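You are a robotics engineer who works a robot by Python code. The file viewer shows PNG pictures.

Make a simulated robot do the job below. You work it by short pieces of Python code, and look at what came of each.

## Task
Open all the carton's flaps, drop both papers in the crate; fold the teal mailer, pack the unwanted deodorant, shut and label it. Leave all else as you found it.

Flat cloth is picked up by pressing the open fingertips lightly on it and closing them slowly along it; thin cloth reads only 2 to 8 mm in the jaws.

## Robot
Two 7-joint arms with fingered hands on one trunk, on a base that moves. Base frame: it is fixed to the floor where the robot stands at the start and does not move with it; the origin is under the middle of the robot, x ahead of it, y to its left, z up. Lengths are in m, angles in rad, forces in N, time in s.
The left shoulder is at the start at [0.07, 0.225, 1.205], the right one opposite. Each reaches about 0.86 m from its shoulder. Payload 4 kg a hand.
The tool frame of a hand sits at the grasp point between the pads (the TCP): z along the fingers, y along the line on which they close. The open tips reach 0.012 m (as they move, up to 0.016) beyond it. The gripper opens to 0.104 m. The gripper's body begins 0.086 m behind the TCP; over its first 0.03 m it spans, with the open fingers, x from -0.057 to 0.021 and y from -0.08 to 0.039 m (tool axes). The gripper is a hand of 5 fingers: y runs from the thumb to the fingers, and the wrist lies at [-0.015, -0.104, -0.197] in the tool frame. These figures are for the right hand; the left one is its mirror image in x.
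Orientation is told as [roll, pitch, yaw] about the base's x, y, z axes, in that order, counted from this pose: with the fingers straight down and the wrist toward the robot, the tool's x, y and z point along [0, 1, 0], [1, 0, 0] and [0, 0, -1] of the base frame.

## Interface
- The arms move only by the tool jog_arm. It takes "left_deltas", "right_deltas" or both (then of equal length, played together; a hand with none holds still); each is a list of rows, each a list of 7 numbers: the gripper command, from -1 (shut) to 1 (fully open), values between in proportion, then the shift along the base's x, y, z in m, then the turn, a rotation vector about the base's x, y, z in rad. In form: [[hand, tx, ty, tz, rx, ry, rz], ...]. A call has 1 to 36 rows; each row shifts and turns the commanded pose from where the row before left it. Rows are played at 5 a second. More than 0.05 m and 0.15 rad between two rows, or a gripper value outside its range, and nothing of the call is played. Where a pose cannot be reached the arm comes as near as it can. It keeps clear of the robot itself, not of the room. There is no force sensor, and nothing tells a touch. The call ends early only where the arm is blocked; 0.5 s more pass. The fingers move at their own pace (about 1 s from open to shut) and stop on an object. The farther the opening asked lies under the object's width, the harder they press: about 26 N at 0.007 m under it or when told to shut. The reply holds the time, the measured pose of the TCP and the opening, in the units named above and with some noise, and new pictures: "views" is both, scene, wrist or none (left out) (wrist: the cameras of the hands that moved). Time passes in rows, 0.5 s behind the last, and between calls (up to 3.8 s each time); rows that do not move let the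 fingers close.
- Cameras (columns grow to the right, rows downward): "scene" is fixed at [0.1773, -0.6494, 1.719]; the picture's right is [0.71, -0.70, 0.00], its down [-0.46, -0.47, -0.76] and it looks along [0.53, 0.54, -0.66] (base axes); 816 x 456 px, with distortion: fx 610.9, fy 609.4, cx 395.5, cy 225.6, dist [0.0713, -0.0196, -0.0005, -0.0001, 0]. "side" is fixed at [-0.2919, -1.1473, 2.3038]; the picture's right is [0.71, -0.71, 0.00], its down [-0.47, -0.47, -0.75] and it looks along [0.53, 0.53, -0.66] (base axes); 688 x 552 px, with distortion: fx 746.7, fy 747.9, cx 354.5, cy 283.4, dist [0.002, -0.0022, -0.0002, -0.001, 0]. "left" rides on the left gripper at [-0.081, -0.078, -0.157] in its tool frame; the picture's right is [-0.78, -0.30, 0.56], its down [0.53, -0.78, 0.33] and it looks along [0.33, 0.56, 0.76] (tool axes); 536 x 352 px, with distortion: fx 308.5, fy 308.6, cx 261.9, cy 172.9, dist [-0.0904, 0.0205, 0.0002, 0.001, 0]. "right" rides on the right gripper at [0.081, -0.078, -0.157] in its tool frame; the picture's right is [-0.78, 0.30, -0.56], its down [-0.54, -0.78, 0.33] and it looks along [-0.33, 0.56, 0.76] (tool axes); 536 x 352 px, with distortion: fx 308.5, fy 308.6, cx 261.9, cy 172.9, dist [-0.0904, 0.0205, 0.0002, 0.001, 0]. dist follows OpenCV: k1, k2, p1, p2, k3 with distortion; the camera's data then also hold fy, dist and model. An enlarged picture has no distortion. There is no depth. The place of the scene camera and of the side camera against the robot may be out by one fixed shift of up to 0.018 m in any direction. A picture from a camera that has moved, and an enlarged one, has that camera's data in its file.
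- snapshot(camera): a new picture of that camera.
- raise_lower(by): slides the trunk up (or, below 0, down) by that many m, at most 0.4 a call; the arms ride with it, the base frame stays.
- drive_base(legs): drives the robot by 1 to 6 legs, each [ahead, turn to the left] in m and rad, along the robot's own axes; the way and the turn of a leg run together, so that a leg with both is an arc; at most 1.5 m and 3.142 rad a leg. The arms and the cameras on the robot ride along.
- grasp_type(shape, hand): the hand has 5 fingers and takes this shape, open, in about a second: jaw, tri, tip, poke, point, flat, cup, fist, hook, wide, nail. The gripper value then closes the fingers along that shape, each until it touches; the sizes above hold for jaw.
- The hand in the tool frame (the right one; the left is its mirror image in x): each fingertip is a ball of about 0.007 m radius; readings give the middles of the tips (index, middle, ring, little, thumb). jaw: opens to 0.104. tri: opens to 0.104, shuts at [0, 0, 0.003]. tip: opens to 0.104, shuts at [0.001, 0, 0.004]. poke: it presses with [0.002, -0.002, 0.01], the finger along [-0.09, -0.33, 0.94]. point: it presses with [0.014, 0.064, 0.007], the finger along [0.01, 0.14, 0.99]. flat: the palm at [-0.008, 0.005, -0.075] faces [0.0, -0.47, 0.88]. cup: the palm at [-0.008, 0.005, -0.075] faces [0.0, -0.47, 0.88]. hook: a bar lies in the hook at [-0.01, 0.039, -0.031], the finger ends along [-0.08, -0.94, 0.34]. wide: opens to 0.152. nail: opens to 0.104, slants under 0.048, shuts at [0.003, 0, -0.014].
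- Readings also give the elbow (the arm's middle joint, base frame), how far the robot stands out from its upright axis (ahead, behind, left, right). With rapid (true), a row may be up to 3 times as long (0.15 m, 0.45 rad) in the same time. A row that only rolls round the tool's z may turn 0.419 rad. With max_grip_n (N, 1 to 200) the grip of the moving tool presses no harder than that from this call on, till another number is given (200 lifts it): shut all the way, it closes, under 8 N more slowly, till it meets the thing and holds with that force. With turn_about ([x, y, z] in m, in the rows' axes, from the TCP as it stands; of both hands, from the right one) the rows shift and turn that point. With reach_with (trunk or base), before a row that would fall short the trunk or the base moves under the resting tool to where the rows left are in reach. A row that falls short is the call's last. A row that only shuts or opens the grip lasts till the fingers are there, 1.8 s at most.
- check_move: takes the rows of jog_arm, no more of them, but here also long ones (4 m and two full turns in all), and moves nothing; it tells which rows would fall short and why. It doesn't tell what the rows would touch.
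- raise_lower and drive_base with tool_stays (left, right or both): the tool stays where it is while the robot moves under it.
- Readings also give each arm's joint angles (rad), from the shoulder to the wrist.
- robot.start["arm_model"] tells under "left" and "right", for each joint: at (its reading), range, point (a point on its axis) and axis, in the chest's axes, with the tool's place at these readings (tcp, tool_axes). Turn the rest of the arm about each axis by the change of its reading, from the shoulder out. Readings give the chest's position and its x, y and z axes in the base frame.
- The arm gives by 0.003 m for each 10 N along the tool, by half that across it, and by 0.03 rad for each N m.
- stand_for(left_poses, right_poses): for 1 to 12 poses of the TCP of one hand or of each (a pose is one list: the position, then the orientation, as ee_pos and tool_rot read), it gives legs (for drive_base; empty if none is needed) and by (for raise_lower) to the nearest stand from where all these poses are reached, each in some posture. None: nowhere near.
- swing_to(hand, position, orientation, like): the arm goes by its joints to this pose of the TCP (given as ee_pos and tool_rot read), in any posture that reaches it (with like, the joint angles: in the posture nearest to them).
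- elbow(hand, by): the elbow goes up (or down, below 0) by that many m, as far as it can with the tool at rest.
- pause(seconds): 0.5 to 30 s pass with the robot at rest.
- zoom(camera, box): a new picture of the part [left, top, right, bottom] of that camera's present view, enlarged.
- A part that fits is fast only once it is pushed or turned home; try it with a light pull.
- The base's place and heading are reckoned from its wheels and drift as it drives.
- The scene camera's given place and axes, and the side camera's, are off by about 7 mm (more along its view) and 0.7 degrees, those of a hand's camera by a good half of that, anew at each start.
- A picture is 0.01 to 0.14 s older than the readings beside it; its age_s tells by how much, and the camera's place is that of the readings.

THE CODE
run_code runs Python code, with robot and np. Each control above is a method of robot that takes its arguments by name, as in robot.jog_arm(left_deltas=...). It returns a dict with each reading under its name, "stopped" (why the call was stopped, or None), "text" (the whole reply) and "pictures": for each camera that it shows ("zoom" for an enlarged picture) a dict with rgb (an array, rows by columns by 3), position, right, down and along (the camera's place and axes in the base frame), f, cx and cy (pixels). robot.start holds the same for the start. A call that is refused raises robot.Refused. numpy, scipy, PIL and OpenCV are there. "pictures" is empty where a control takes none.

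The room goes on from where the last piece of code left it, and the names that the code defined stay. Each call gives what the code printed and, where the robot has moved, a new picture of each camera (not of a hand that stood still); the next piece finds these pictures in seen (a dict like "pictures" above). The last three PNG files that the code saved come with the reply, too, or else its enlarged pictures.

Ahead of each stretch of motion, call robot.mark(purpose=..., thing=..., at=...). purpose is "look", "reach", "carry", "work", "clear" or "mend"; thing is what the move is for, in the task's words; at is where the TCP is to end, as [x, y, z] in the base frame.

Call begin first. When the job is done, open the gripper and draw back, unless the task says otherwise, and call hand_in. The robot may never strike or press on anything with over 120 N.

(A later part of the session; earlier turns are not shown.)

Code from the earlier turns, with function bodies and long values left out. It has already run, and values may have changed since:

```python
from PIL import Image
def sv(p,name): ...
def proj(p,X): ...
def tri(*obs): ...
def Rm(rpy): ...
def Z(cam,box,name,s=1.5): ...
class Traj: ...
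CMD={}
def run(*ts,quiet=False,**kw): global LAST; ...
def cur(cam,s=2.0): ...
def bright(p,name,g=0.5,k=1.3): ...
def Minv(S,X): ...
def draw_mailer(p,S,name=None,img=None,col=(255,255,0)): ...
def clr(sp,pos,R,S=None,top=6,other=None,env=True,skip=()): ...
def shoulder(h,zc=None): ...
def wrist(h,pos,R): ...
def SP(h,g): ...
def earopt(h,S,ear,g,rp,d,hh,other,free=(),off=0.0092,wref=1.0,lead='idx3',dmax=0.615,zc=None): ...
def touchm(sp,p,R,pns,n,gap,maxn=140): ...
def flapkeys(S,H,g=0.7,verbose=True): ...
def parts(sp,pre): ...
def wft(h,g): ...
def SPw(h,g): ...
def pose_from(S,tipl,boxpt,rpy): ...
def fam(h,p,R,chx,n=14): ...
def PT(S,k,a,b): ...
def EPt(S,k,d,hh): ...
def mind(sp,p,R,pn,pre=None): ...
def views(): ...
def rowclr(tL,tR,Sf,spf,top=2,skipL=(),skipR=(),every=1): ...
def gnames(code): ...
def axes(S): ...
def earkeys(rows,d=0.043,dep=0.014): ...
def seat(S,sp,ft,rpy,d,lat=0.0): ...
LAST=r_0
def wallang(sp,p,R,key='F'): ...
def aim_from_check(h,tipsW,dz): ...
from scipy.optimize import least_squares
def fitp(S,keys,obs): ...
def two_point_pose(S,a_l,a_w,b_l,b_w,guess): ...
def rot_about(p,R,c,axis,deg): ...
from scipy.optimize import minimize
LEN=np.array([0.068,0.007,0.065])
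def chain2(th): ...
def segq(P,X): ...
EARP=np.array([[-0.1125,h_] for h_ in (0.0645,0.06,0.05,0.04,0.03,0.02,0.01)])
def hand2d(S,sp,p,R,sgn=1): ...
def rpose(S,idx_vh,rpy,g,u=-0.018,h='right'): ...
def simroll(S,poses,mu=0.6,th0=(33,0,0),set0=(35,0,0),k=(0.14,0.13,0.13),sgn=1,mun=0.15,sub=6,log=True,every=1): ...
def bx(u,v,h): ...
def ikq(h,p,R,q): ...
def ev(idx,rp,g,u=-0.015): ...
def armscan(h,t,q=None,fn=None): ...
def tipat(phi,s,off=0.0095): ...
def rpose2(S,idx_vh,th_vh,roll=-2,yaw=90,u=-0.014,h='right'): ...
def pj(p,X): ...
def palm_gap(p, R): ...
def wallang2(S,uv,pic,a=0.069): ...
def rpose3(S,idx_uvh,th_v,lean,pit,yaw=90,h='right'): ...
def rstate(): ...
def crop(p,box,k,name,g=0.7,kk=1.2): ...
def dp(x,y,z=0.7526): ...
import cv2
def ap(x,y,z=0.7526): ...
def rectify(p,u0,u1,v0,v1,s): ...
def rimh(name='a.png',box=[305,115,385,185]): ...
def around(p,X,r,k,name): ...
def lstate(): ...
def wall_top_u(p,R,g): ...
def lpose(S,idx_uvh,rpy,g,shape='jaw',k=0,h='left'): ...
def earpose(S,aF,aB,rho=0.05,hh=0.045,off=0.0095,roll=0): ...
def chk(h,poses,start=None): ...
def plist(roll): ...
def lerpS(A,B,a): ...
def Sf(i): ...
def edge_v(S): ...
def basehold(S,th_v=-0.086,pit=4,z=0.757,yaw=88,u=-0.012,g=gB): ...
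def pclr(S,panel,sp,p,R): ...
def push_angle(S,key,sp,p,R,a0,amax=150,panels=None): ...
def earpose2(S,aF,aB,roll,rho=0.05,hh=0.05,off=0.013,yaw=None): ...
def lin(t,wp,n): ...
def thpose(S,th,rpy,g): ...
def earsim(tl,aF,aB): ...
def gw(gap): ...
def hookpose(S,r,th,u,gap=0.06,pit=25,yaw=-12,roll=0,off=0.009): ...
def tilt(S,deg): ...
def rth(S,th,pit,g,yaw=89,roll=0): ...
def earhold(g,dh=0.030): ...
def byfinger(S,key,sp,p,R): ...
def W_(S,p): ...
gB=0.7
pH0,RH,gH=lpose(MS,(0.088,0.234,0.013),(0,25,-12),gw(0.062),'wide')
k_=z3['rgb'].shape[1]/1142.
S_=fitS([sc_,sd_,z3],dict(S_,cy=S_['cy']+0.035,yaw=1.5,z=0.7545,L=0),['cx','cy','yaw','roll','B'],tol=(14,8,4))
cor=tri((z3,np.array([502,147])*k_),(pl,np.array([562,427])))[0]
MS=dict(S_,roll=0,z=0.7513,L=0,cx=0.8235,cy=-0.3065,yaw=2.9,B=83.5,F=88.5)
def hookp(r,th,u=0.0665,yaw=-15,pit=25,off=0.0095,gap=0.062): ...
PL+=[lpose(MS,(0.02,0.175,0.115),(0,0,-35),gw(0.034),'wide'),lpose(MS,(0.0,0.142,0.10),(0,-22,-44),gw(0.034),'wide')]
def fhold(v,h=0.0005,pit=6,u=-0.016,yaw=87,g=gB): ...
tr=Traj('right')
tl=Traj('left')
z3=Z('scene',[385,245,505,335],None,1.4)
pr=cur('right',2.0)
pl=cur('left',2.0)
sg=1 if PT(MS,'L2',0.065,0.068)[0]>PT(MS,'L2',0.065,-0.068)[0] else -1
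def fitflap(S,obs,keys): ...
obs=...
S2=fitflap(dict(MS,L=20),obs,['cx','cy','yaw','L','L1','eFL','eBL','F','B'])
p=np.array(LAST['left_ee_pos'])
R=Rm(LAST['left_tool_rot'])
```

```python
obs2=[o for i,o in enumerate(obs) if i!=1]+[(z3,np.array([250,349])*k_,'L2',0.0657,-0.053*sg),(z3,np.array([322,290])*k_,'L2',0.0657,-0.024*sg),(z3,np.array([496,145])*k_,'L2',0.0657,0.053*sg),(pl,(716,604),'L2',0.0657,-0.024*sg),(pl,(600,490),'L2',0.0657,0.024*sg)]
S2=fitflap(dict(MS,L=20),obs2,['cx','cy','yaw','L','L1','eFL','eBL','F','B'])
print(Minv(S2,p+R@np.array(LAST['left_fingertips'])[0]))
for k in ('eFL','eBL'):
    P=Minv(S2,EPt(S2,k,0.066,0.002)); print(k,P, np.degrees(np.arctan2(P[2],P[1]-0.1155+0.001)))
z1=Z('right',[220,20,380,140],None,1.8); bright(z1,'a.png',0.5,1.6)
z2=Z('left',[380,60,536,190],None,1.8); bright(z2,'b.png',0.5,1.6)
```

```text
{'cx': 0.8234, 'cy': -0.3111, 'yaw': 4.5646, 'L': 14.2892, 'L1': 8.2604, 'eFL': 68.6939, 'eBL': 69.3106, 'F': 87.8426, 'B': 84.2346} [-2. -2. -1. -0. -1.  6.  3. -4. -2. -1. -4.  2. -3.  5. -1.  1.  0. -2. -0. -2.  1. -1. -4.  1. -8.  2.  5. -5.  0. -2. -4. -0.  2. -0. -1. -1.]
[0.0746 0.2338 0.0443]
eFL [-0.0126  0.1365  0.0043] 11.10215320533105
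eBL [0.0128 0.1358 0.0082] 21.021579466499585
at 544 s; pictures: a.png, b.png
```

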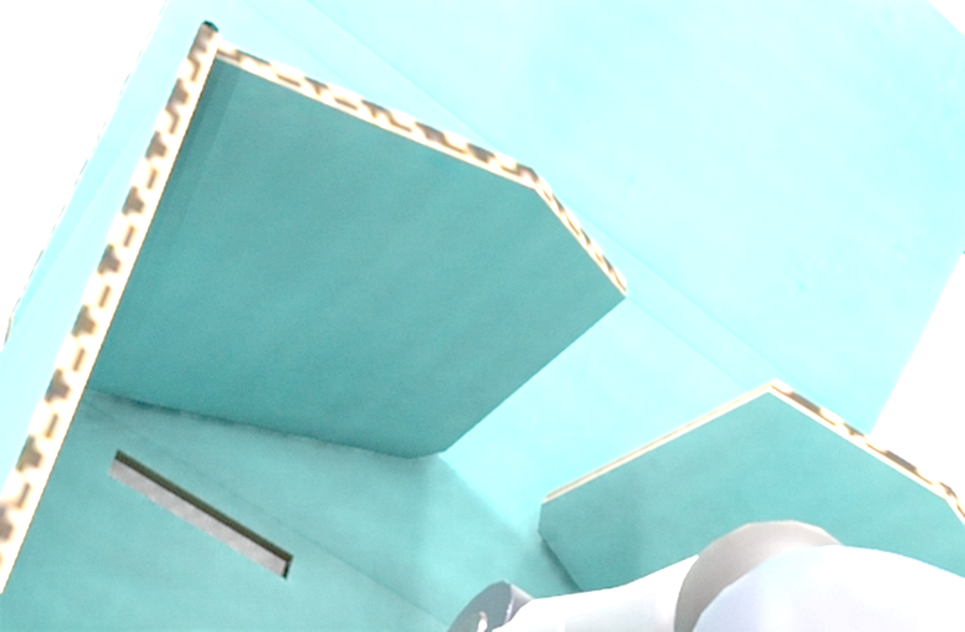

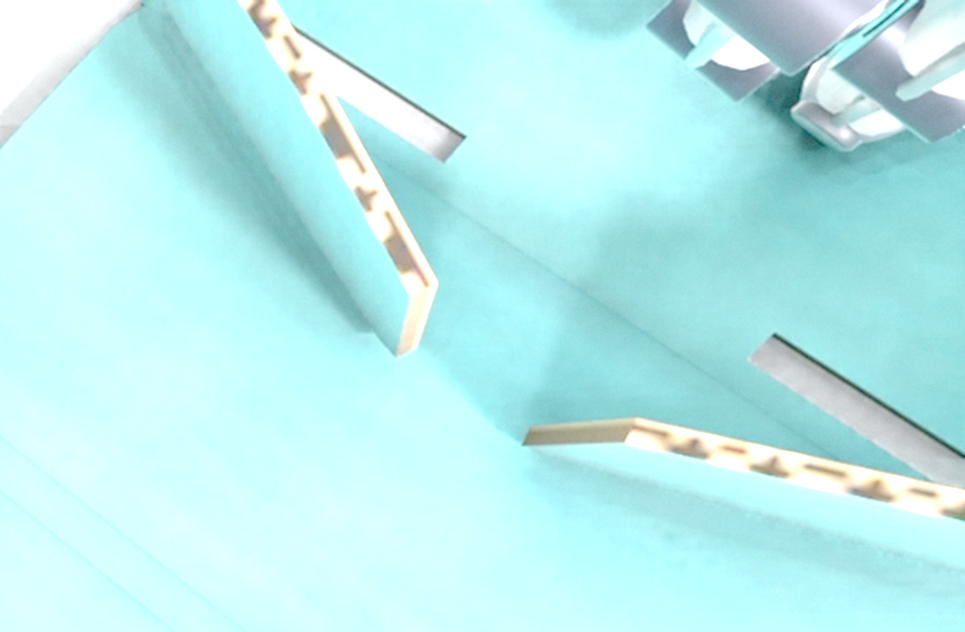

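```python
MS=dict(S2); Ub,Vb,Zb=axes(MS)
tl=Traj('left'); lin(tl,hookp(0.123,26,u=0.068),2); lin(tl,hookp(0.122,36,u=0.0665),5)
r=run(tl,quiet=True); lstate()
S2=dict(MS,L=25,L1=10,L2=10); z3=Z('scene',[385,245,505,335],None,1.4); pr=cur('right',2.0); draw_mailer(z3,S2,'a.png'); draw_mailer(pr,S2,'b.png'); pl=cur('left',2.0); draw_mailer(pl,S2,'c.png')
```

```text
TEXT: ["left joints allow a turn about the tool's z of: [1.396, -0.524]"]
L tcp [0.0383 0.2355 0.0816] defl [ 2.   1.5 -1.6] gap 0.0622
[[0.0701, 0.22, 0.0622], [0.0737, 0.2383, 0.0621], [0.0798, 0.2529, 0.0655], [0.0901, 0.2649, 0.0765], [0.0026, 0.2452, 0.0954]]
at 546 s; pictures: scene, left, side, a.png, b.png, c.png
```

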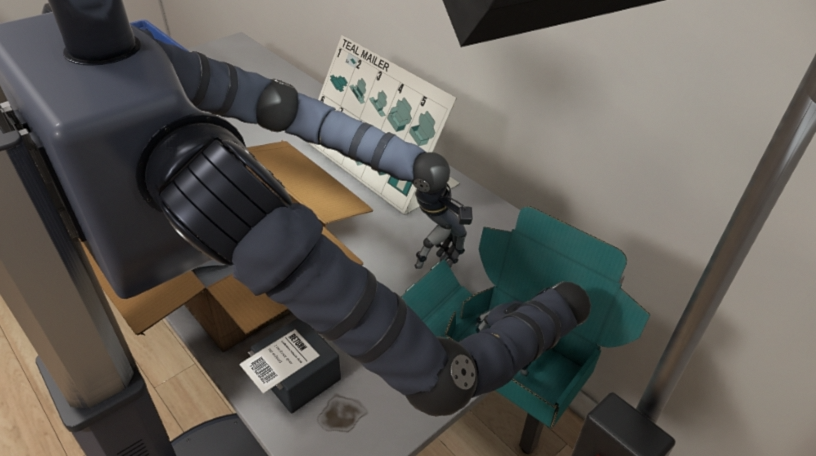

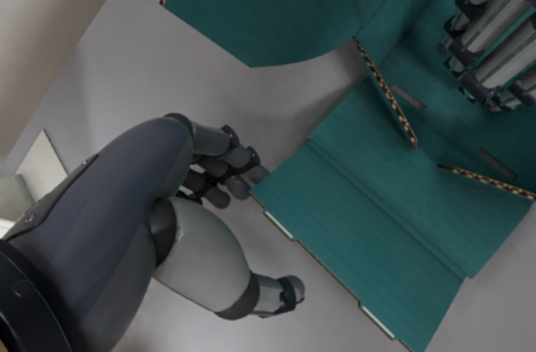

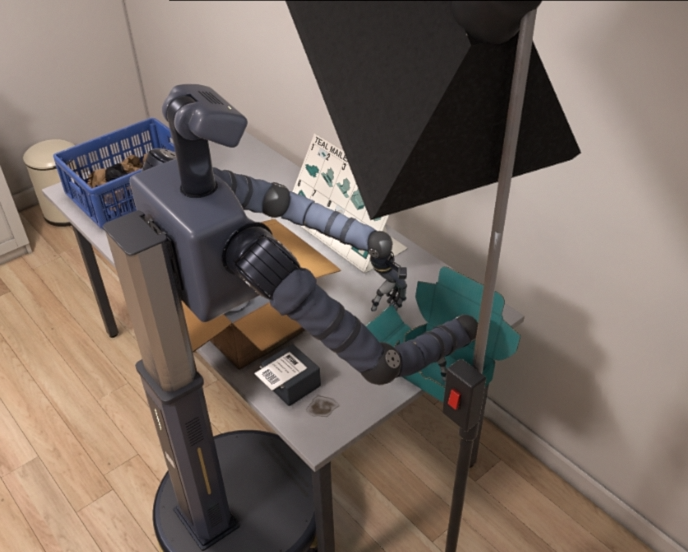

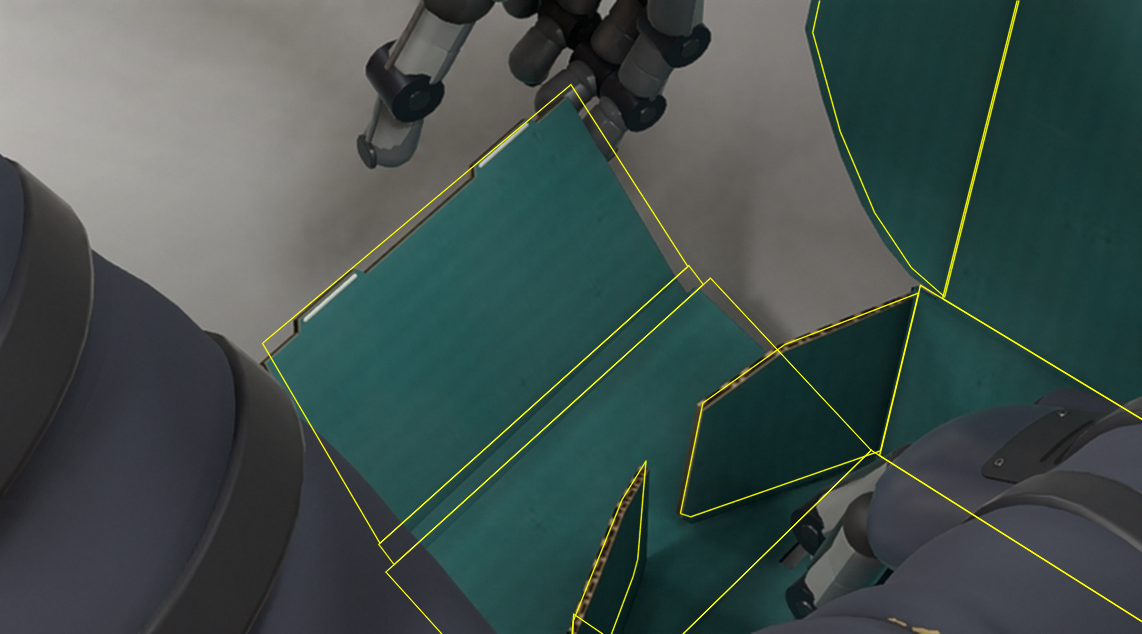

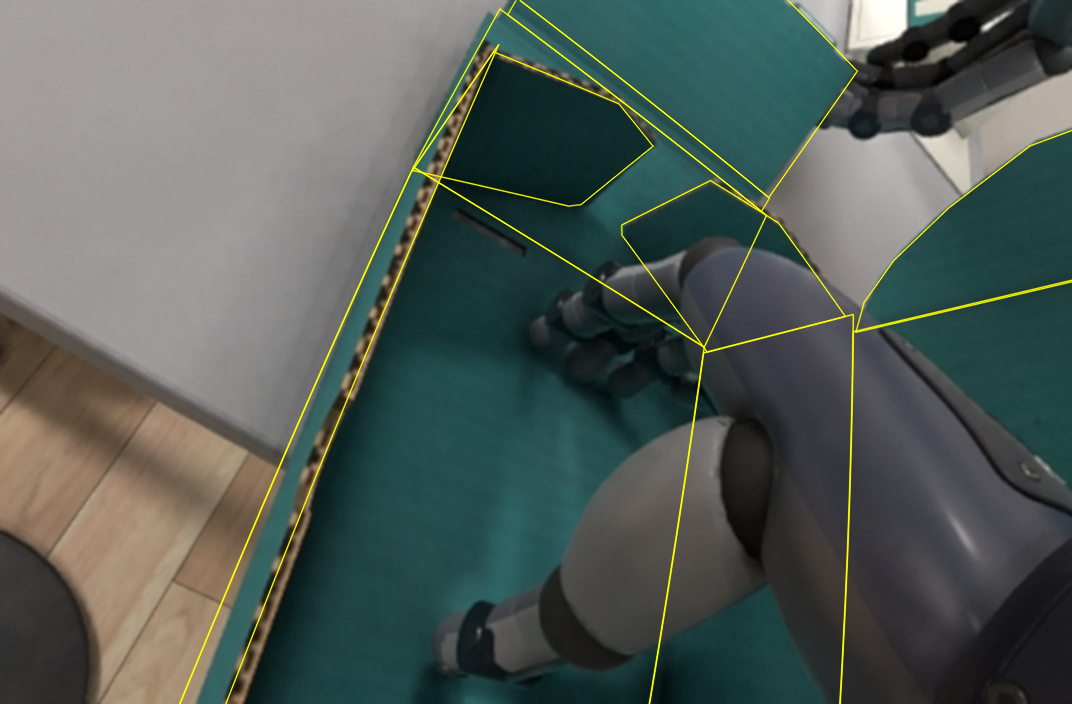

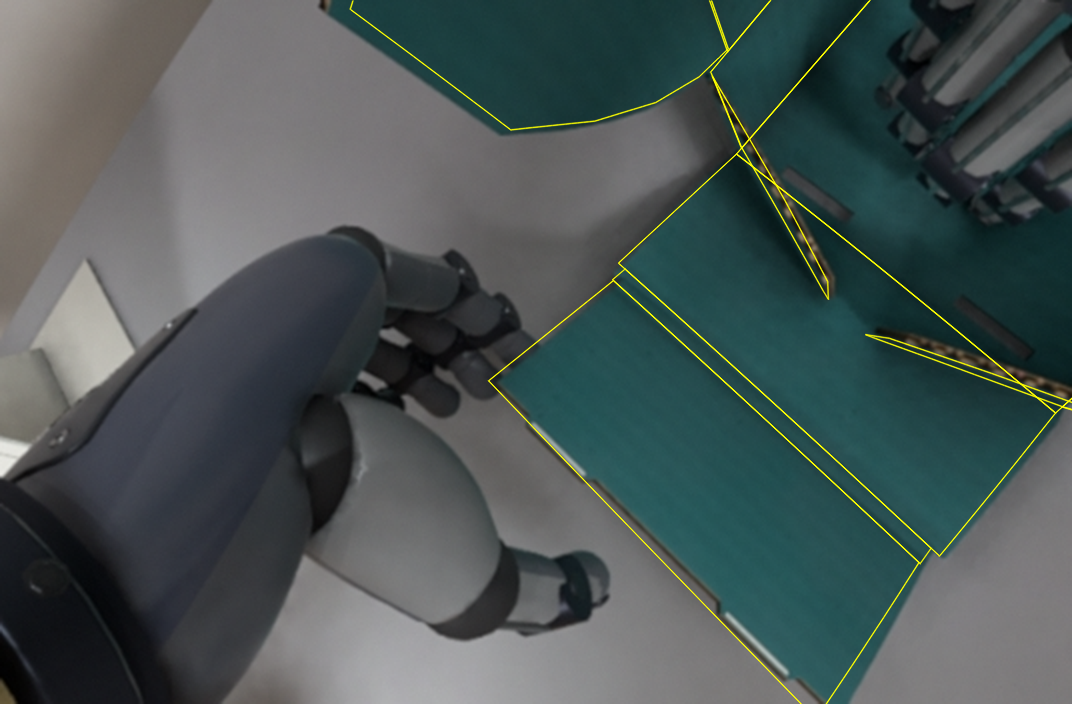

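```python
def bentp(psi,s=0.052,L=20,u=0.0655,rpy=(0,25,-15),gap=0.062,off=0.0095):
    a=np.radians(L); m=np.radians((L+psi)/2); f=np.radians(psi)
    H=np.array([0.1155+0.0684*np.cos(a)+0.0064*np.cos(m),0.0684*np.sin(a)+0.0064*np.sin(m)]); P=H+s*np.array([np.cos(f),np.sin(f)])+off*np.array([np.sin(f),-np.cos(f)])
    return lpose(MS,(u,P[0],P[1]),rpy,gw(gap),'wide')
tl=Traj('left'); lin(tl,bentp(62,s=0.048,u=0.0645,rpy=(-4,24,-15)),3); lin(tl,bentp(78,s=0.048,u=0.062,rpy=(-9,22,-15)),3)
for i in (0,3,6):
    ps=[47,62,78][i//3]; print(np.round(Minv(MS,tl.p[i]+tl.R[i]@np.array(wft('left',tl.g[i]))[0]),3),clr(SPw('left',tl.g[i]),tl.p[i],tl.R[i],dict(MS,L=20,L1=(ps-20)/2,L2=(ps-20)/2),top=5))
print(armscan('left',tl)[0])
r=run(tl,quiet=True); lstate()
S2=dict(MS,L=21,L1=28,L2=28,F=85); z3=Z('scene',[385,245,505,335],None,1.4); pr=cur('right',2.0); draw_mailer(z3,S2,'a.png'); draw_mailer(pr,S2,'b.png'); pl=cur('left',2.0); draw_mailer(pl,S2,'c.png')
```

```text
[0.067 0.22  0.064] -7.9 L2 idx3- | 2.3 L2 idxN- | 3.8 L2 mid3- | 4.1 L2 idx2+ | 6.0 L2 mid2-
[0.064 0.216 0.066] -2.1 L2 idx2- | -2.1 L2 idx3- | 8.7 L2 idxN- | 12.2 L2 mid2- | 13.9 L2 mid3-
[0.062 0.203 0.073] -2.3 L2 idx2- | -1.1 L2 idx3- | 5.2 L2 idxN- | 12.7 L2 idx1+ | 14.8 L2 mid2-
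[136, 134, 132, 131, 130, 129, 128]
TEXT: ["left joints allow a turn about the tool's z of: [1.571, -0.698]"]
L tcp [0.032  0.2187 0.0912] defl [1.4 0.4 1.5] gap 0.0624
[[0.0635, 0.2039, 0.0745], [0.0674, 0.221, 0.0718], [0.0725, 0.2363, 0.0729], [0.0818, 0.2506, 0.0807], [-0.0046, 0.2278, 0.1031]]
at 547 s; pictures: scene, left, side, a.png, b.png, c.png
```

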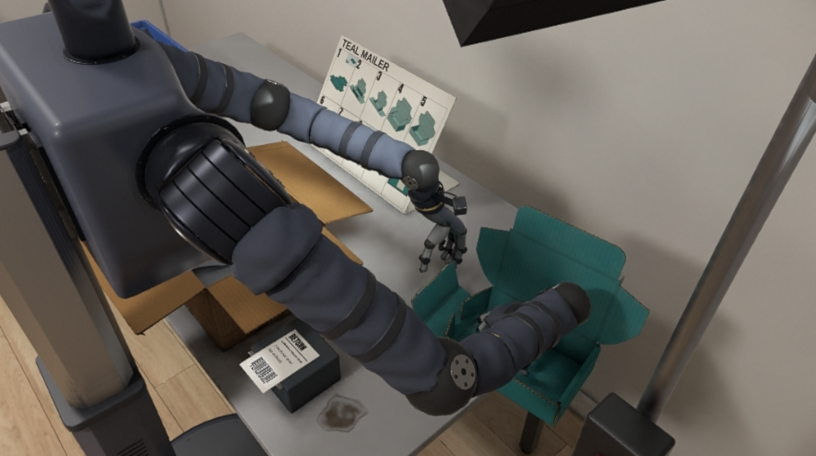

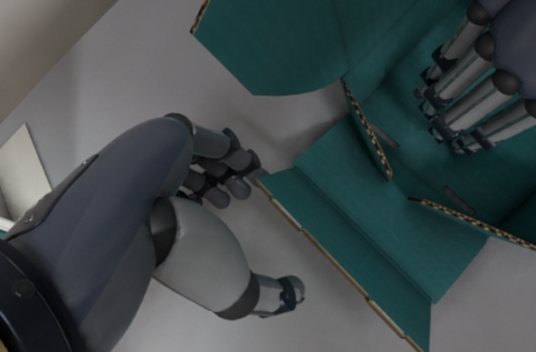

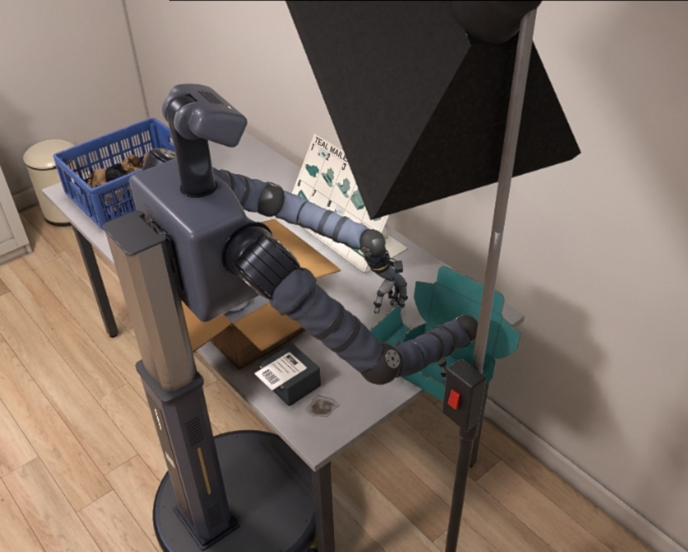

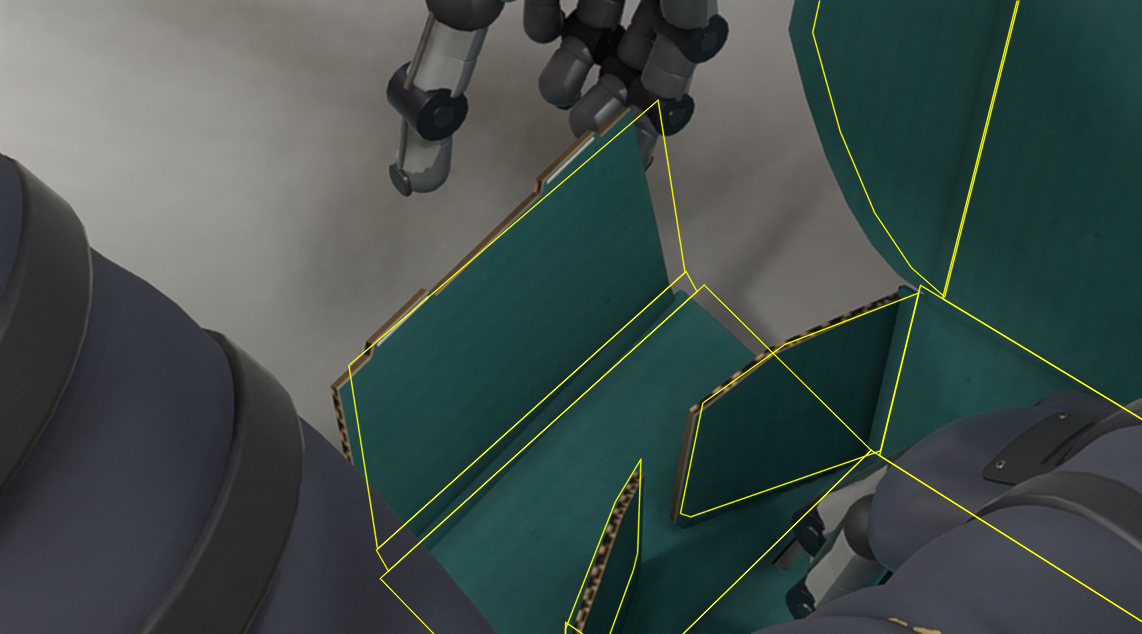

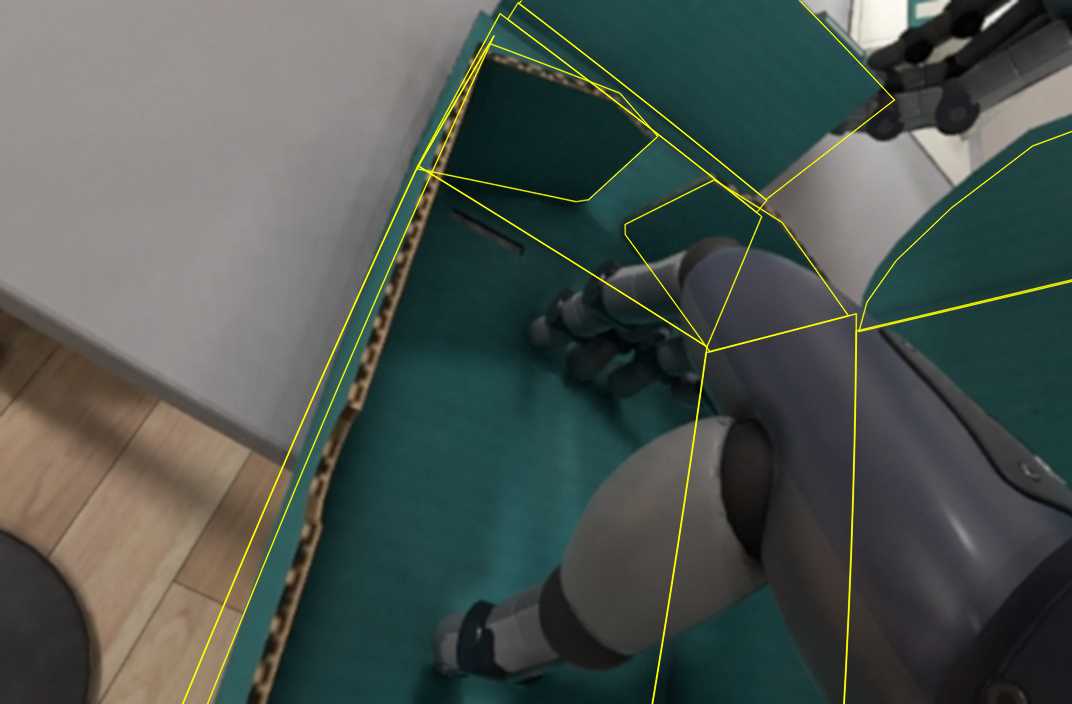

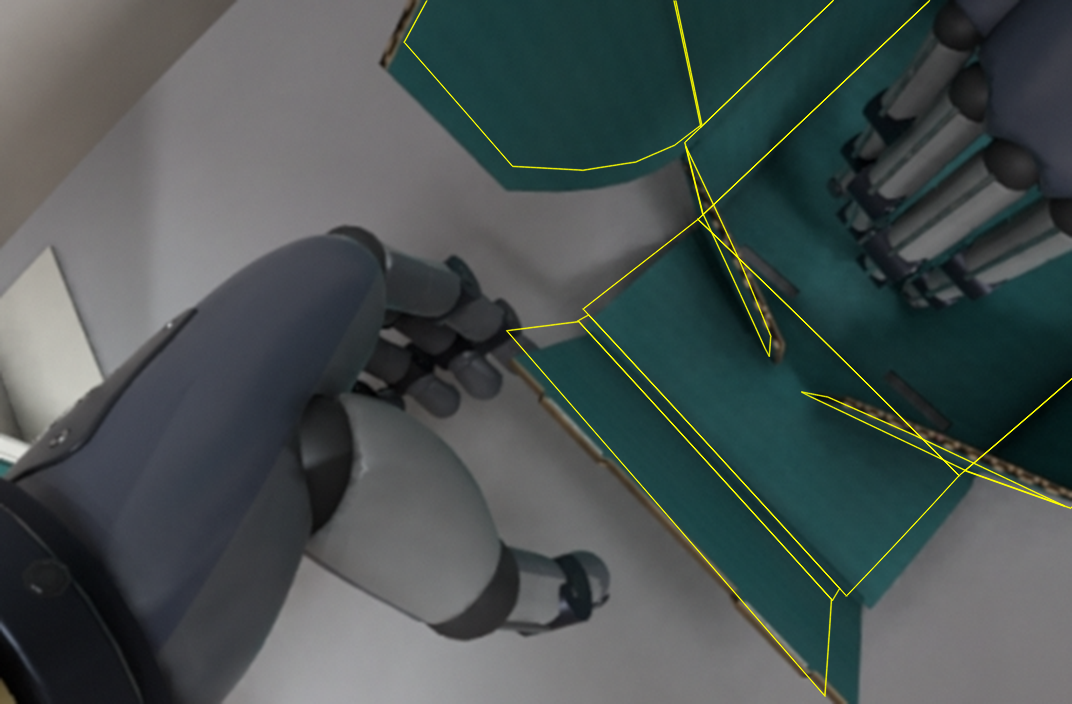

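```python
import inspect
print(MS)
print(rstate()); print(lstate())
```

```text
{'cx': np.float64(0.8234319578072169), 'cy': np.float64(-0.31110657170117706), 'yaw': np.float64(4.564636100699197), 'z': 0.7513, 'roll': 0, 'pitch': 0.0, 'F': np.float64(87.84255585548854), 'B': np.float64(84.23456475065483), 'lid': -0.48544022430776124, 'tuck': 0, 'wL': 0.0, 'wR': 0, 'eFL': np.float64(68.69393590262345), 'eFR': 90, 'eBL': np.float64(69.31057563629872), 'eBR': 90, 'L': np.float64(14.289186083252837), 'L1': np.float64(8.26036168265882), 'L2': np.float64(8.26036168265882), 'R': 90, 'R1': 90, 'R2': 90}
tcp [-0.0113  0.0245  0.018 ] defl [-1.9  0.4  9. ] gap 0.0873
[[-0.0117, 0.0766, 0.0106], [0.0059, 0.0735, 0.0098], [0.022, 0.0729, 0.013], [0.0375, 0.0729, 0.0299], [-0.0173, -0.0274, 0.0188]]
None
L tcp [0.032  0.2187 0.0912] defl [1.4 0.4 1.5] gap 0.0624
[[0.0635, 0.2039, 0.0745], [0.0674, 0.221, 0.0718], [0.0725, 0.2363, 0.0729], [0.0818, 0.2506, 0.0807], [-0.0046, 0.2278, 0.1031]]
(array([ 0.8379, -0.0906,  0.8425]), array([[ 0.1152,  0.9148, -0.3871],
       [ 0.9835, -0.1599, -0.0851],
       [-0.1397, -0.3709, -0.9181]]), array([[-0.0059,  0.038 ,  0.0037],
       [ 0.0118,  0.0385,  0.0038],
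       [ 0.0275,  0.0391, -0.0001],
       [ 0.0421,  0.0413, -0.0117],
       [ 0.0002, -0.0394,  0.0029]]))
at 547 s; pictures: none, as the robot has not moved
```

```python
views()
```

```text
at 547 s; pictures: 697_zoom.png, 698_zoom.png
```

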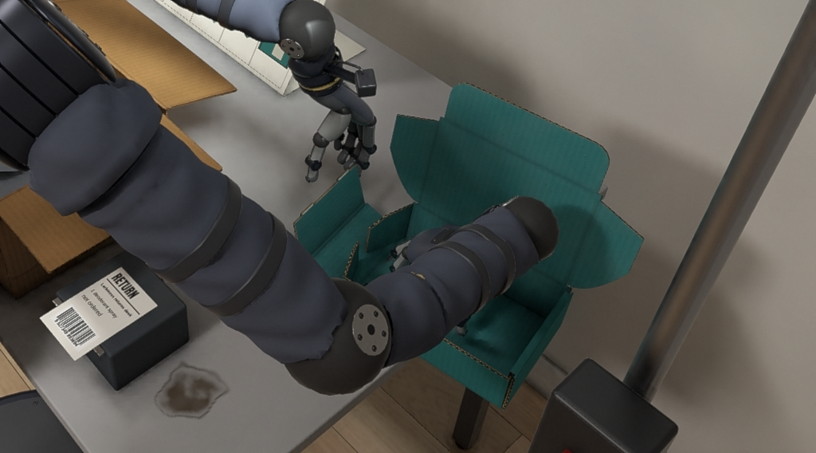

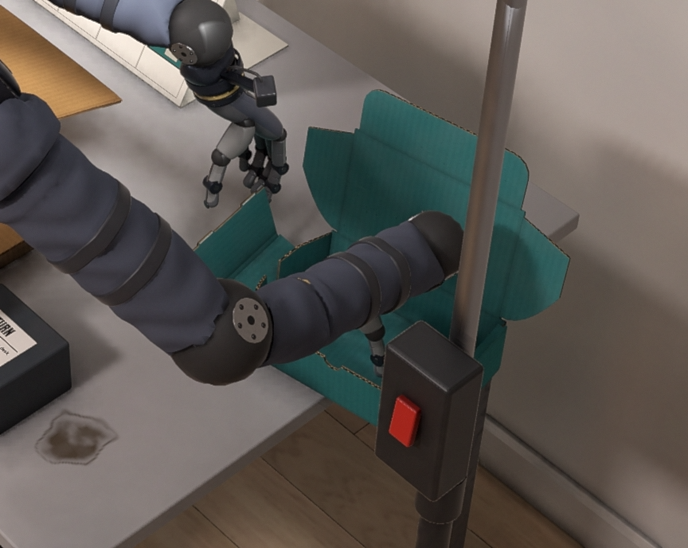

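```python
zs=Z('scene',[400,235,520,325],None,1.4); sv(zs,'a.png')
pl=cur('left',2.0); sv(pl,'b.png')
pr=cur('right',2.0); sv(pr,'c.png')
```

```text
at 547 s; pictures: a.png, b.png, c.png
```

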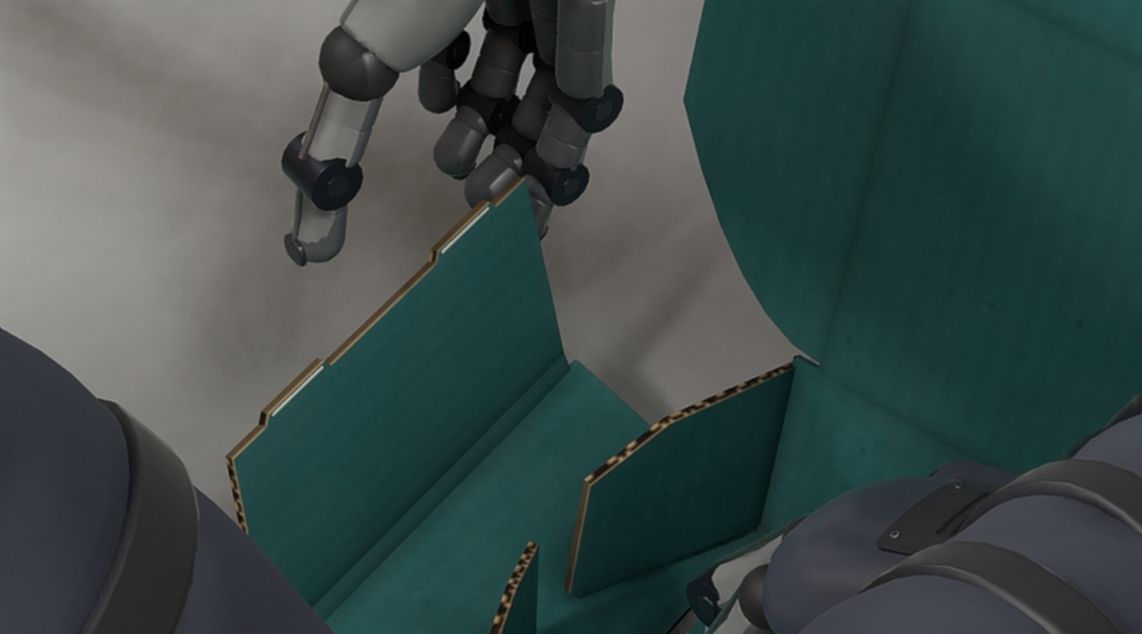

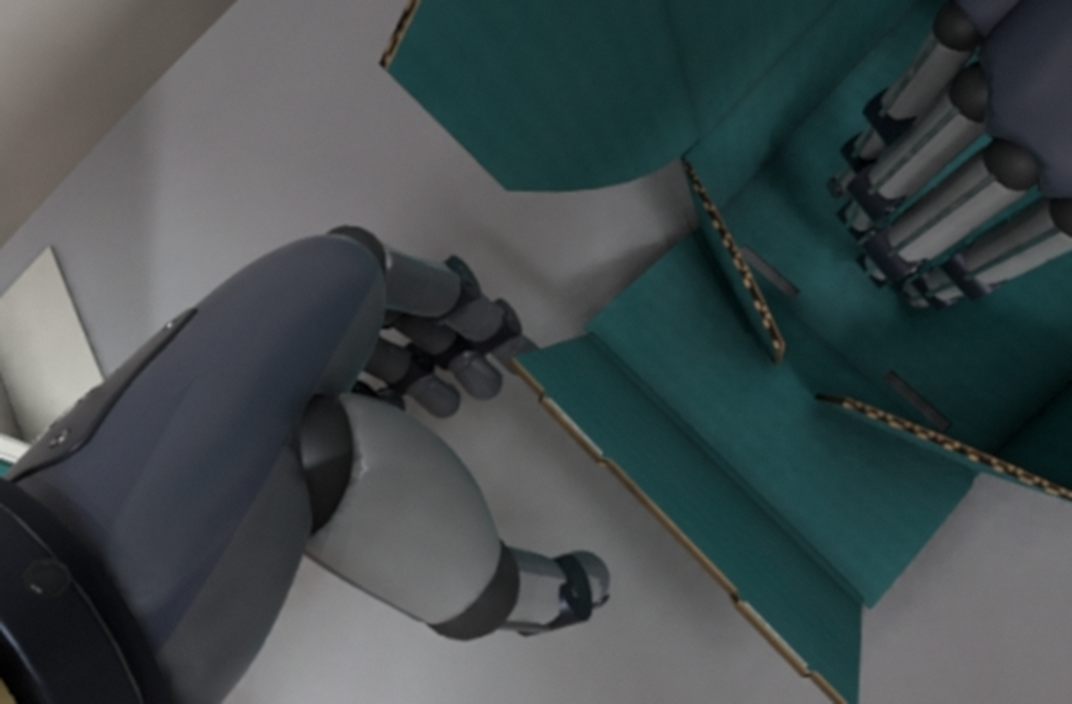

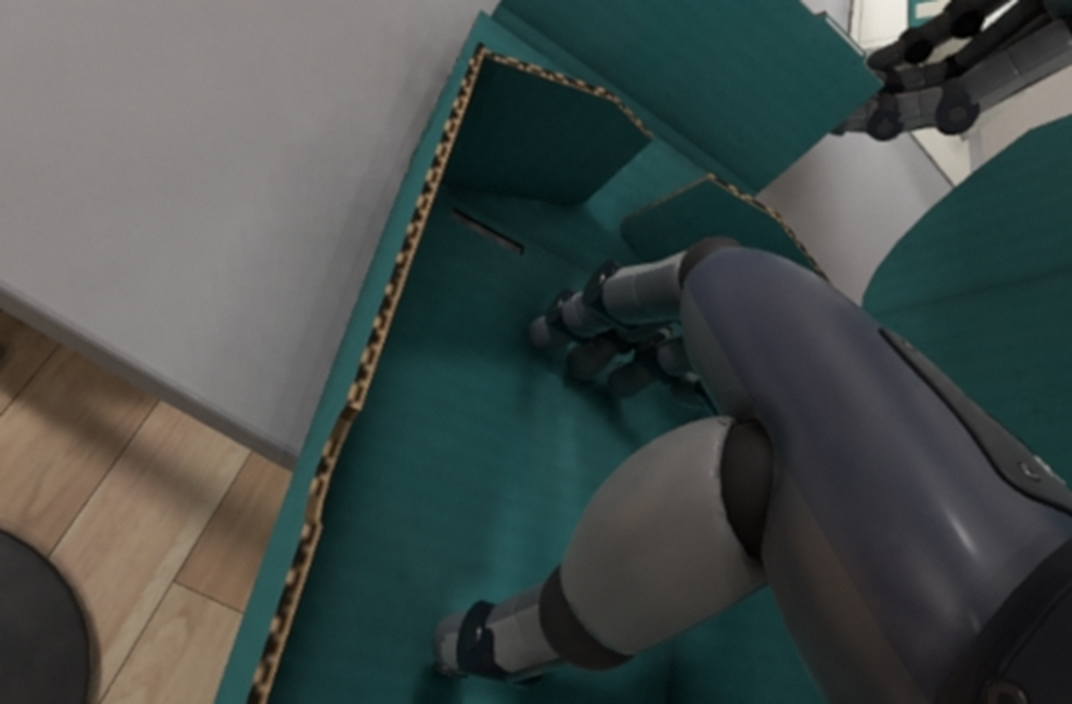

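```python
obs=[(zs,(525,178),'L2',0.0657,-0.068),(zs,(229,458),'L2',0.0657,0.068),(zs,(577,361),'L',0.068,-0.074),
(zs,(585,480),'eBL',0.07,0.049),(zs,(569,594),'eBL',0.07,0.005),(zs,(665,420),'eBL',0.045,0.062),(zs,(795,360),'eBL',0,0.065),(zs,(532,543),'eFL',0.07,0.049),
(pl,(513,361),'L2',0.0657,-0.068),(pl,(588,328),'L',0.068,-0.074),(pl,(868,606),'L',0.068,0.074),(pl,(779,359),'eBL',0.07,0.049),(pl,(686,162),'eBL',0,0.065),(pl,(820,398),'eFL',0.07,0.049),
(pr,(485,48),'eFL',0,0.065),(pr,(612,97),'eFL',0.045,0.062),(pr,(651,134),'eFL',0.07,0.049),(pr,(583,205),'eFL',0.07,0.005),(pr,(711,176),'eBL',0.07,0.049),(pr,(622,228),'eBL',0.07,0.005)]
S1=dict(MS); S1.update(L=19,L1=28,L2=28)
S1=fitflap(S1,obs,['cx','cy','yaw','F','B','eFL','eBL','L','L1'])
for o in (obs[:8],obs[8:14],obs[14:]):
    fitflap(S1,o,['cx','cy','yaw'])
draw_mailer(zs,S1,'a.png'); draw_mailer(pl,S1,'b.png'); draw_mailer(pr,S1,'c.png'); print(edge_v(S1))
```

```text
{'cx': 0.8262, 'cy': -0.3108, 'yaw': 7.3838, 'F': 87.6062, 'B': 84.7172, 'eFL': 68.5378, 'eBL': 69.3956, 'L': 18.7652, 'L1': 28.8838} [ -2.  -1.   2.  -3.  -4.   1.   1.   2.  -4.  -2.   0.  -0.  -0.   2.   0.  -4.  -3.  -3.  -3.  -1.  -5.  -4.  -0. -12.  -2.  -2.  10.   2.   1.   4.   1.   1.  -3.   4.  -7.  -7.  -7.  -4.  -6.
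  -9.]
{'cx': 0.8261, 'cy': -0.3111, 'yaw': 7.3894} [-1. -0.  3. -2. -3.  1.  2.  2. -3. -1.  1.  0.  0.  3.  1. -3.]
{'cx': 0.8252, 'cy': -0.31, 'yaw': 7.3783} [-3.  1. -3.  2. -5. -0. -0. -9. -2.  2. 11.  5.]
{'cx': 0.8217, 'cy': -0.3122, 'yaw': 4.9222} [ 4. -1.  4.  2. -0.  7. -4. -4. -5.  1. -4. -5.]
-0.001348367092514598
at 547 s; pictures: a.png, b.png, c.png
```

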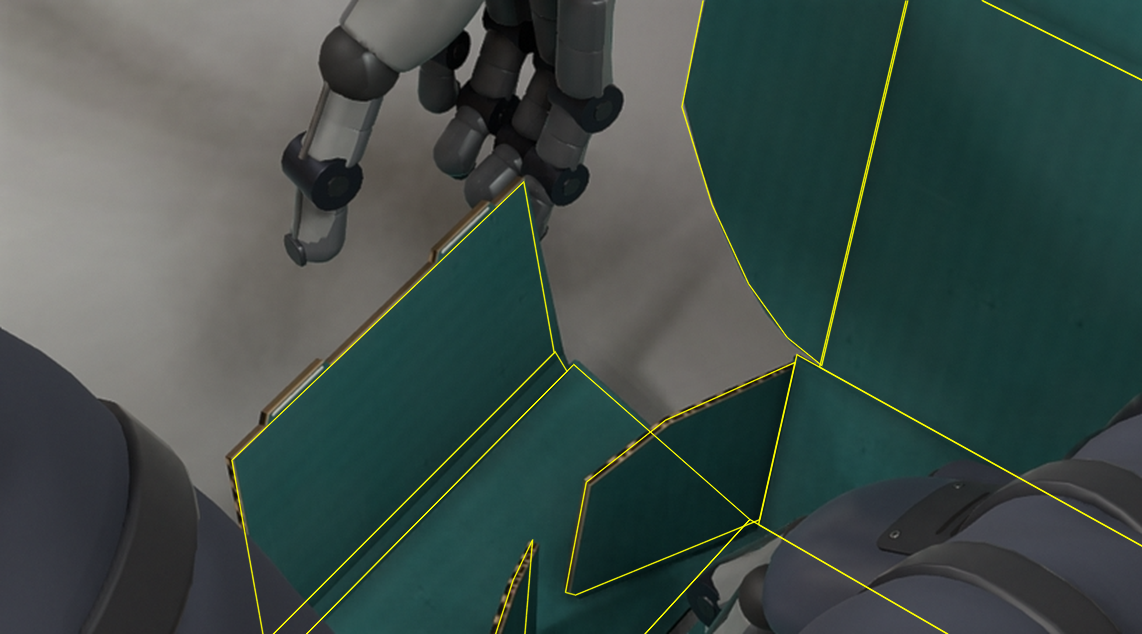

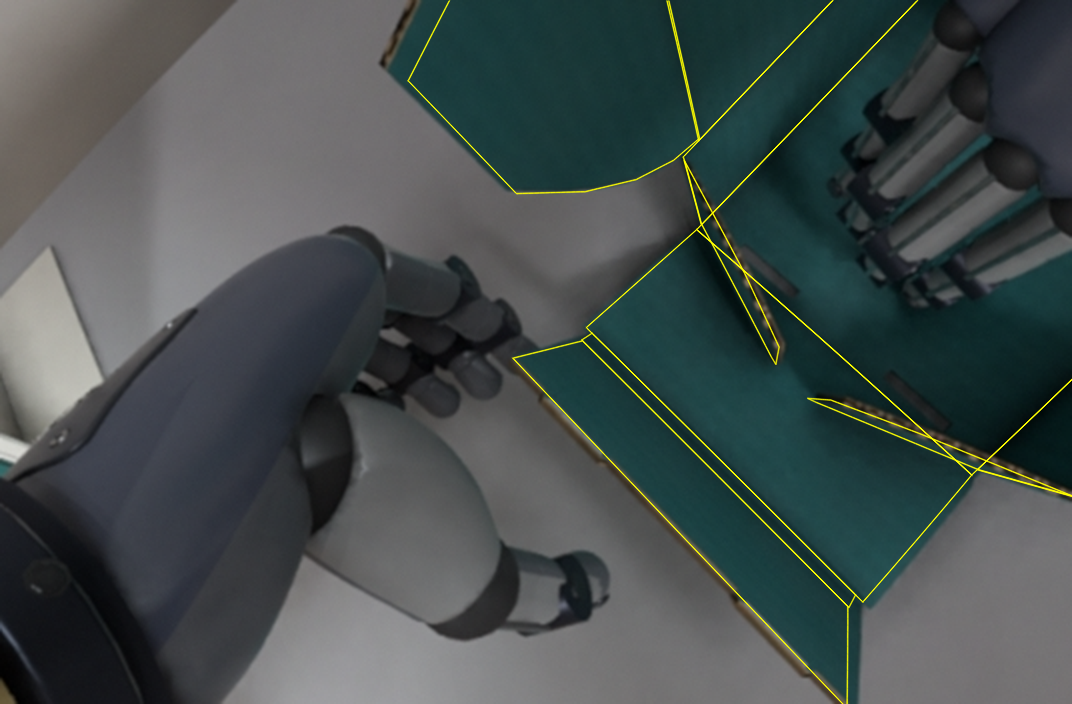

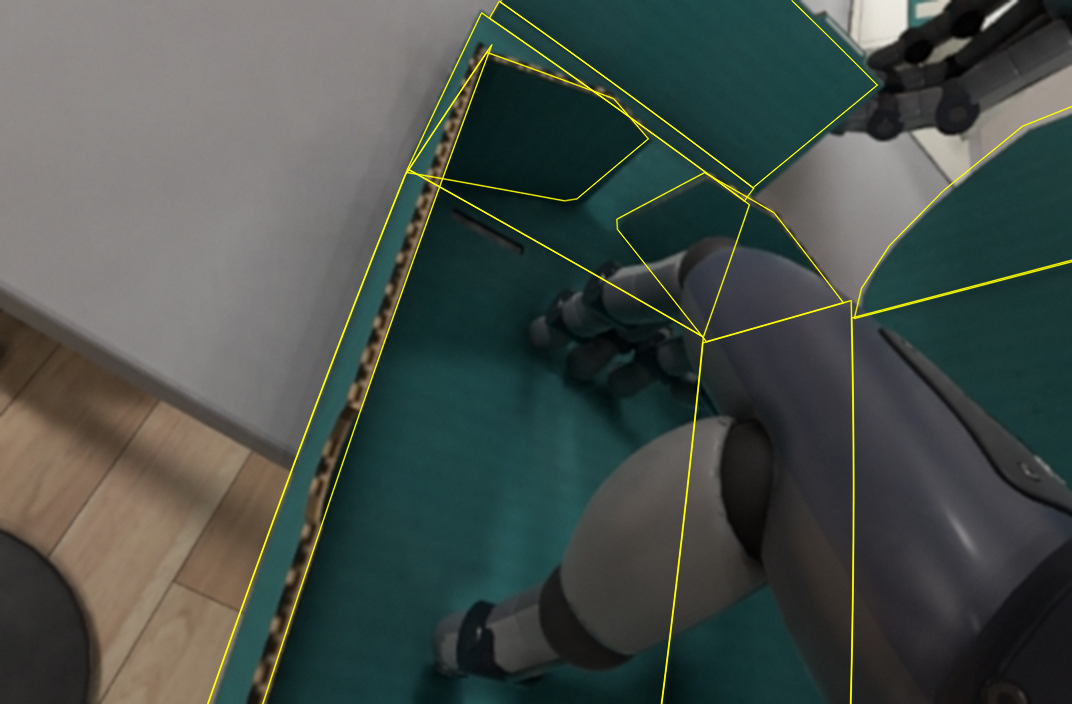

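```python
MS=dict(S1)
print(EARP,LEN); rstate(); lstate()
```

```text
[[-0.1125  0.0645]
 [-0.1125  0.06  ]
 [-0.1125  0.05  ]
 [-0.1125  0.04  ]
 [-0.1125  0.03  ]
 [-0.1125  0.02  ]
 [-0.1125  0.01  ]] [0.068 0.007 0.065]
tcp [-0.0129  0.025   0.018 ] defl [-1.9  0.4  9. ] gap 0.0873
[[-0.0107, 0.0771, 0.0106], [0.0067, 0.0732, 0.0098], [0.0228, 0.0718, 0.013], [0.0382, 0.071, 0.0299], [-0.0214, -0.0265, 0.0188]]
L tcp [0.0399 0.2168 0.0912] defl [1.4 0.4 1.5] gap 0.0624
[[0.0707, 0.2005, 0.0745], [0.0754, 0.2174, 0.0718], [0.0812, 0.2324, 0.0729], [0.0913, 0.2463, 0.0807], [0.0039, 0.2278, 0.1031]]
at 547 s; pictures: none, as the robot has not moved
```

```python
def sim2(S,poses,mu=0.6,th0=(5,10,10),set0=(5,10,10),k=(0.14,0.13,0.13),mun=0.15,sub=6,log=True,e0=69,ears=True):
    th=np.radians(th0); st=np.radians(set0); k=np.array(k); out=[]; Xp=None; KC=1000.; lim_p=None
    for ii,(sp,p,R) in enumerate(poses):
        X1,r,n,m=hand2d(S,sp,p,R,-1)
        if ears:
            eF,pF=push_angle(S,'eFL',sp,p,R,e0); eB,pB=push_angle(S,'eBL',sp,p,R,e0); e=min(eF,eB)
            lim=np.arctan2(0.0072,0.1125+0.066*np.cos(np.radians(e))-0.1155)
        else: eF=eB=pF=pB=0; lim=1.6
        if th[0]>np.radians(33) or lim>np.radians(33): lim=1.6
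        X0=X1 if Xp is None or len(Xp)!=len(X1) else Xp; Xp=X1
        for ss in range(1,sub+1):
            X=X0+(X1-X0)*ss/sub; Xo=X0+(X1-X0)*(ss-1)/sub
            P0=chain2(th); d0,si,ti=segq(P0,Xo); near=m&(d0-r<0.012)
            N0=np.maximum(0,r+0.0015-d0)*KC*m; cs=np.where(N0>1e-3)[0]
            mus=np.array([mun if x.endswith('N') else mu for x in n[cs]])
            Q0=P0[si[cs]]+ti[cs,None]*(P0[si[cs]+1]-P0[si[cs]]); nn=Xo[cs]-Q0; nn/=np.linalg.norm(nn,axis=1,keepdims=True)+1e-12; tt=np.c_[-nn[:,1],nn[:,0]]
            def E(t):
                P=chain2(t); e=0.5*np.sum(k*(t-st)**2)
                if near.any(): d,_,_=segq(P,X[near]); e+=KC/2*np.sum(np.maximum(0,r[near]+0.0015-d)**2)
                e+=3000*max(0,0.0-P[3,1])**2+20*max(0,t[0]-lim)**2
                if len(cs):
                    Q=P[si[cs]]+ti[cs,None]*(P[si[cs]+1]-P[si[cs]]); sl=np.sum(((Q-Q0)-(X[cs]-Xo[cs]))*tt,axis=1)
                    e+=np.sum(mus*N0[cs]*np.sqrt(sl**2+0.0001**2))
                return e*1000
            for it in range(6):
                tn=minimize(E,th,method='L-BFGS-B',bounds=[(max(-0.25,t-0.012),min(2.4,t+0.012+0.03*(i>0))) for i,t in enumerate(th)]).x
                done=np.abs(tn-th).max()<0.011; th=tn
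                if done: break
            st=np.maximum(st,0.59*(th-0.19))
        P=chain2(th); d,si,ti=segq(P,X1); N=np.maximum(0,r+0.0015-d)*KC*m; cl={}
        for j in np.where(N>0.02)[0]: key=(n[j],int(si[j])); cl[key]=(cl.get(key,(0,0))[0]+N[j],ti[j]*LEN[si[j]])
        out.append((np.degrees(th),cl,P,X1,r,m))
        if log: print(ii,np.degrees(th).round(0),'ears',eF,pF,eB,pB,' '.join(f"{a}@{b}:{v[0]:.1f}N/{v[1]*1000:.0f}" for (a,b),v in cl.items()))
    return out
def plot2(out,idx,name,extra_h=None):
    ims=[]
    for i in idx:
        th,cl,P,X,r,m=out[i]; im=np.full((460,500,3),255,np.uint8); f=lambda v,h:(int((v-0.04)*2000),int(440-h*2000))
        cv2.line(im,f(0,0),f(0.3,0),(0,0,0),1); cv2.line(im,f(0.1125,0),f(0.1125,0.065),(0,160,0),1); cv2.line(im,f(0.1376,0.005),f(0.1376,0.053),(150,220,150),1)
        for x,rr,mm in zip(X,r,m): cv2.circle(im,f(-x[0],x[1]),int(rr*2000),(120,120,200) if mm else (220,220,220),1)
        if extra_h is not None:
            for x,rr in zip(extra_h[0],extra_h[1]): cv2.circle(im,f(-x[0],x[1]),int(rr*2000),(220,160,120),1)
        for a,b in zip(P[:-1],P[1:]): cv2.line(im,f(-a[0],a[1]),f(-b[0],b[1]),(0,130,130),3)
        cv2.putText(im,str(i),(5,20),0,0.7,(0,0,0),2); ims.append(im)
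    while len(ims)%3: ims.append(np.full_like(ims[0],255))
    Image.fromarray(np.vstack([np.hstack(ims[j:j+3]) for j in range(0,len(ims),3)])).save(name)
def fpose(v,h,pit,gap,u=0.001,yaw=-90,roll=0): return lpose(MS,(u,v,h),(roll,pit,yaw),gw(gap),'wide',k=1)
def tpose(v,h,pit,gap,u=-0.010,yaw=-90,roll=0): return lpose(MS,(u,v,h),(roll,pit,yaw),gw(gap),'wide',k=4)
gp=0.062
t=Traj('left',tpose(0.268,0.016,-15,gp))
lin(t,tpose(0.24,0.024,-12,gp),3); lin(t,fpose(0.150,0.042,0,gp),3); lin(t,fpose(0.126,0.042,8,gp),4); lin(t,fpose(0.124,0.046,15,gp),2)
out=sim2(MS,[(SPw('left',g),p,R) for p,R,g in zip(t.p,t.R,t.g)])
Hr=hand2d(MS,SP('right',gB),np.array(LAST['right_ee_pos']),CMD['right'][1],-1)
plot2(out,[0,3,6,8,10,12],'a.png',Hr)
```

```text
0 [ 5. 10. 10.] ears 69 mid2 69 ring2 
1 [ 5. 10. 10.] ears 69 mid2 69 ring2 
2 [ 7. 12. 12.] ears 69 mid2 69 ring2 th2@2:0.2N/65
3 [ 7. 18. 18.] ears 69 mid2 69 ring2 th2@2:0.7N/65
4 [ 9. 20. 20.] ears 69 idx2 69 ring2 th2@2:0.7N/65
5 [11. 23. 22.] ears 69 idx2 69 ring2 th2@2:0.8N/65
6 [14. 24. 24.] ears 70 idx2 74 ring2 th2@2:0.8N/65
7 [14. 28. 27.] ears 76 idx2 80 ring2 th2@2:0.9N/65
8 [14. 31. 30.] ears 83 idx2 86 ring2 th2@2:0.9N/65
9 [16. 34. 32.] ears 89 idx2 92 ring2 th2@2:0.9N/65
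10 [18. 36. 34.] ears 69 idx3 98 ring2 th2@2:0.8N/65
11 [19. 37. 33.] ears 69 idx3 69 lit3 th2@2:0.6N/65
12 [19. 38. 34.] ears 69 idx3 69 lit3 th2@2:0.6N/65
at 547 s; pictures: a.png
```

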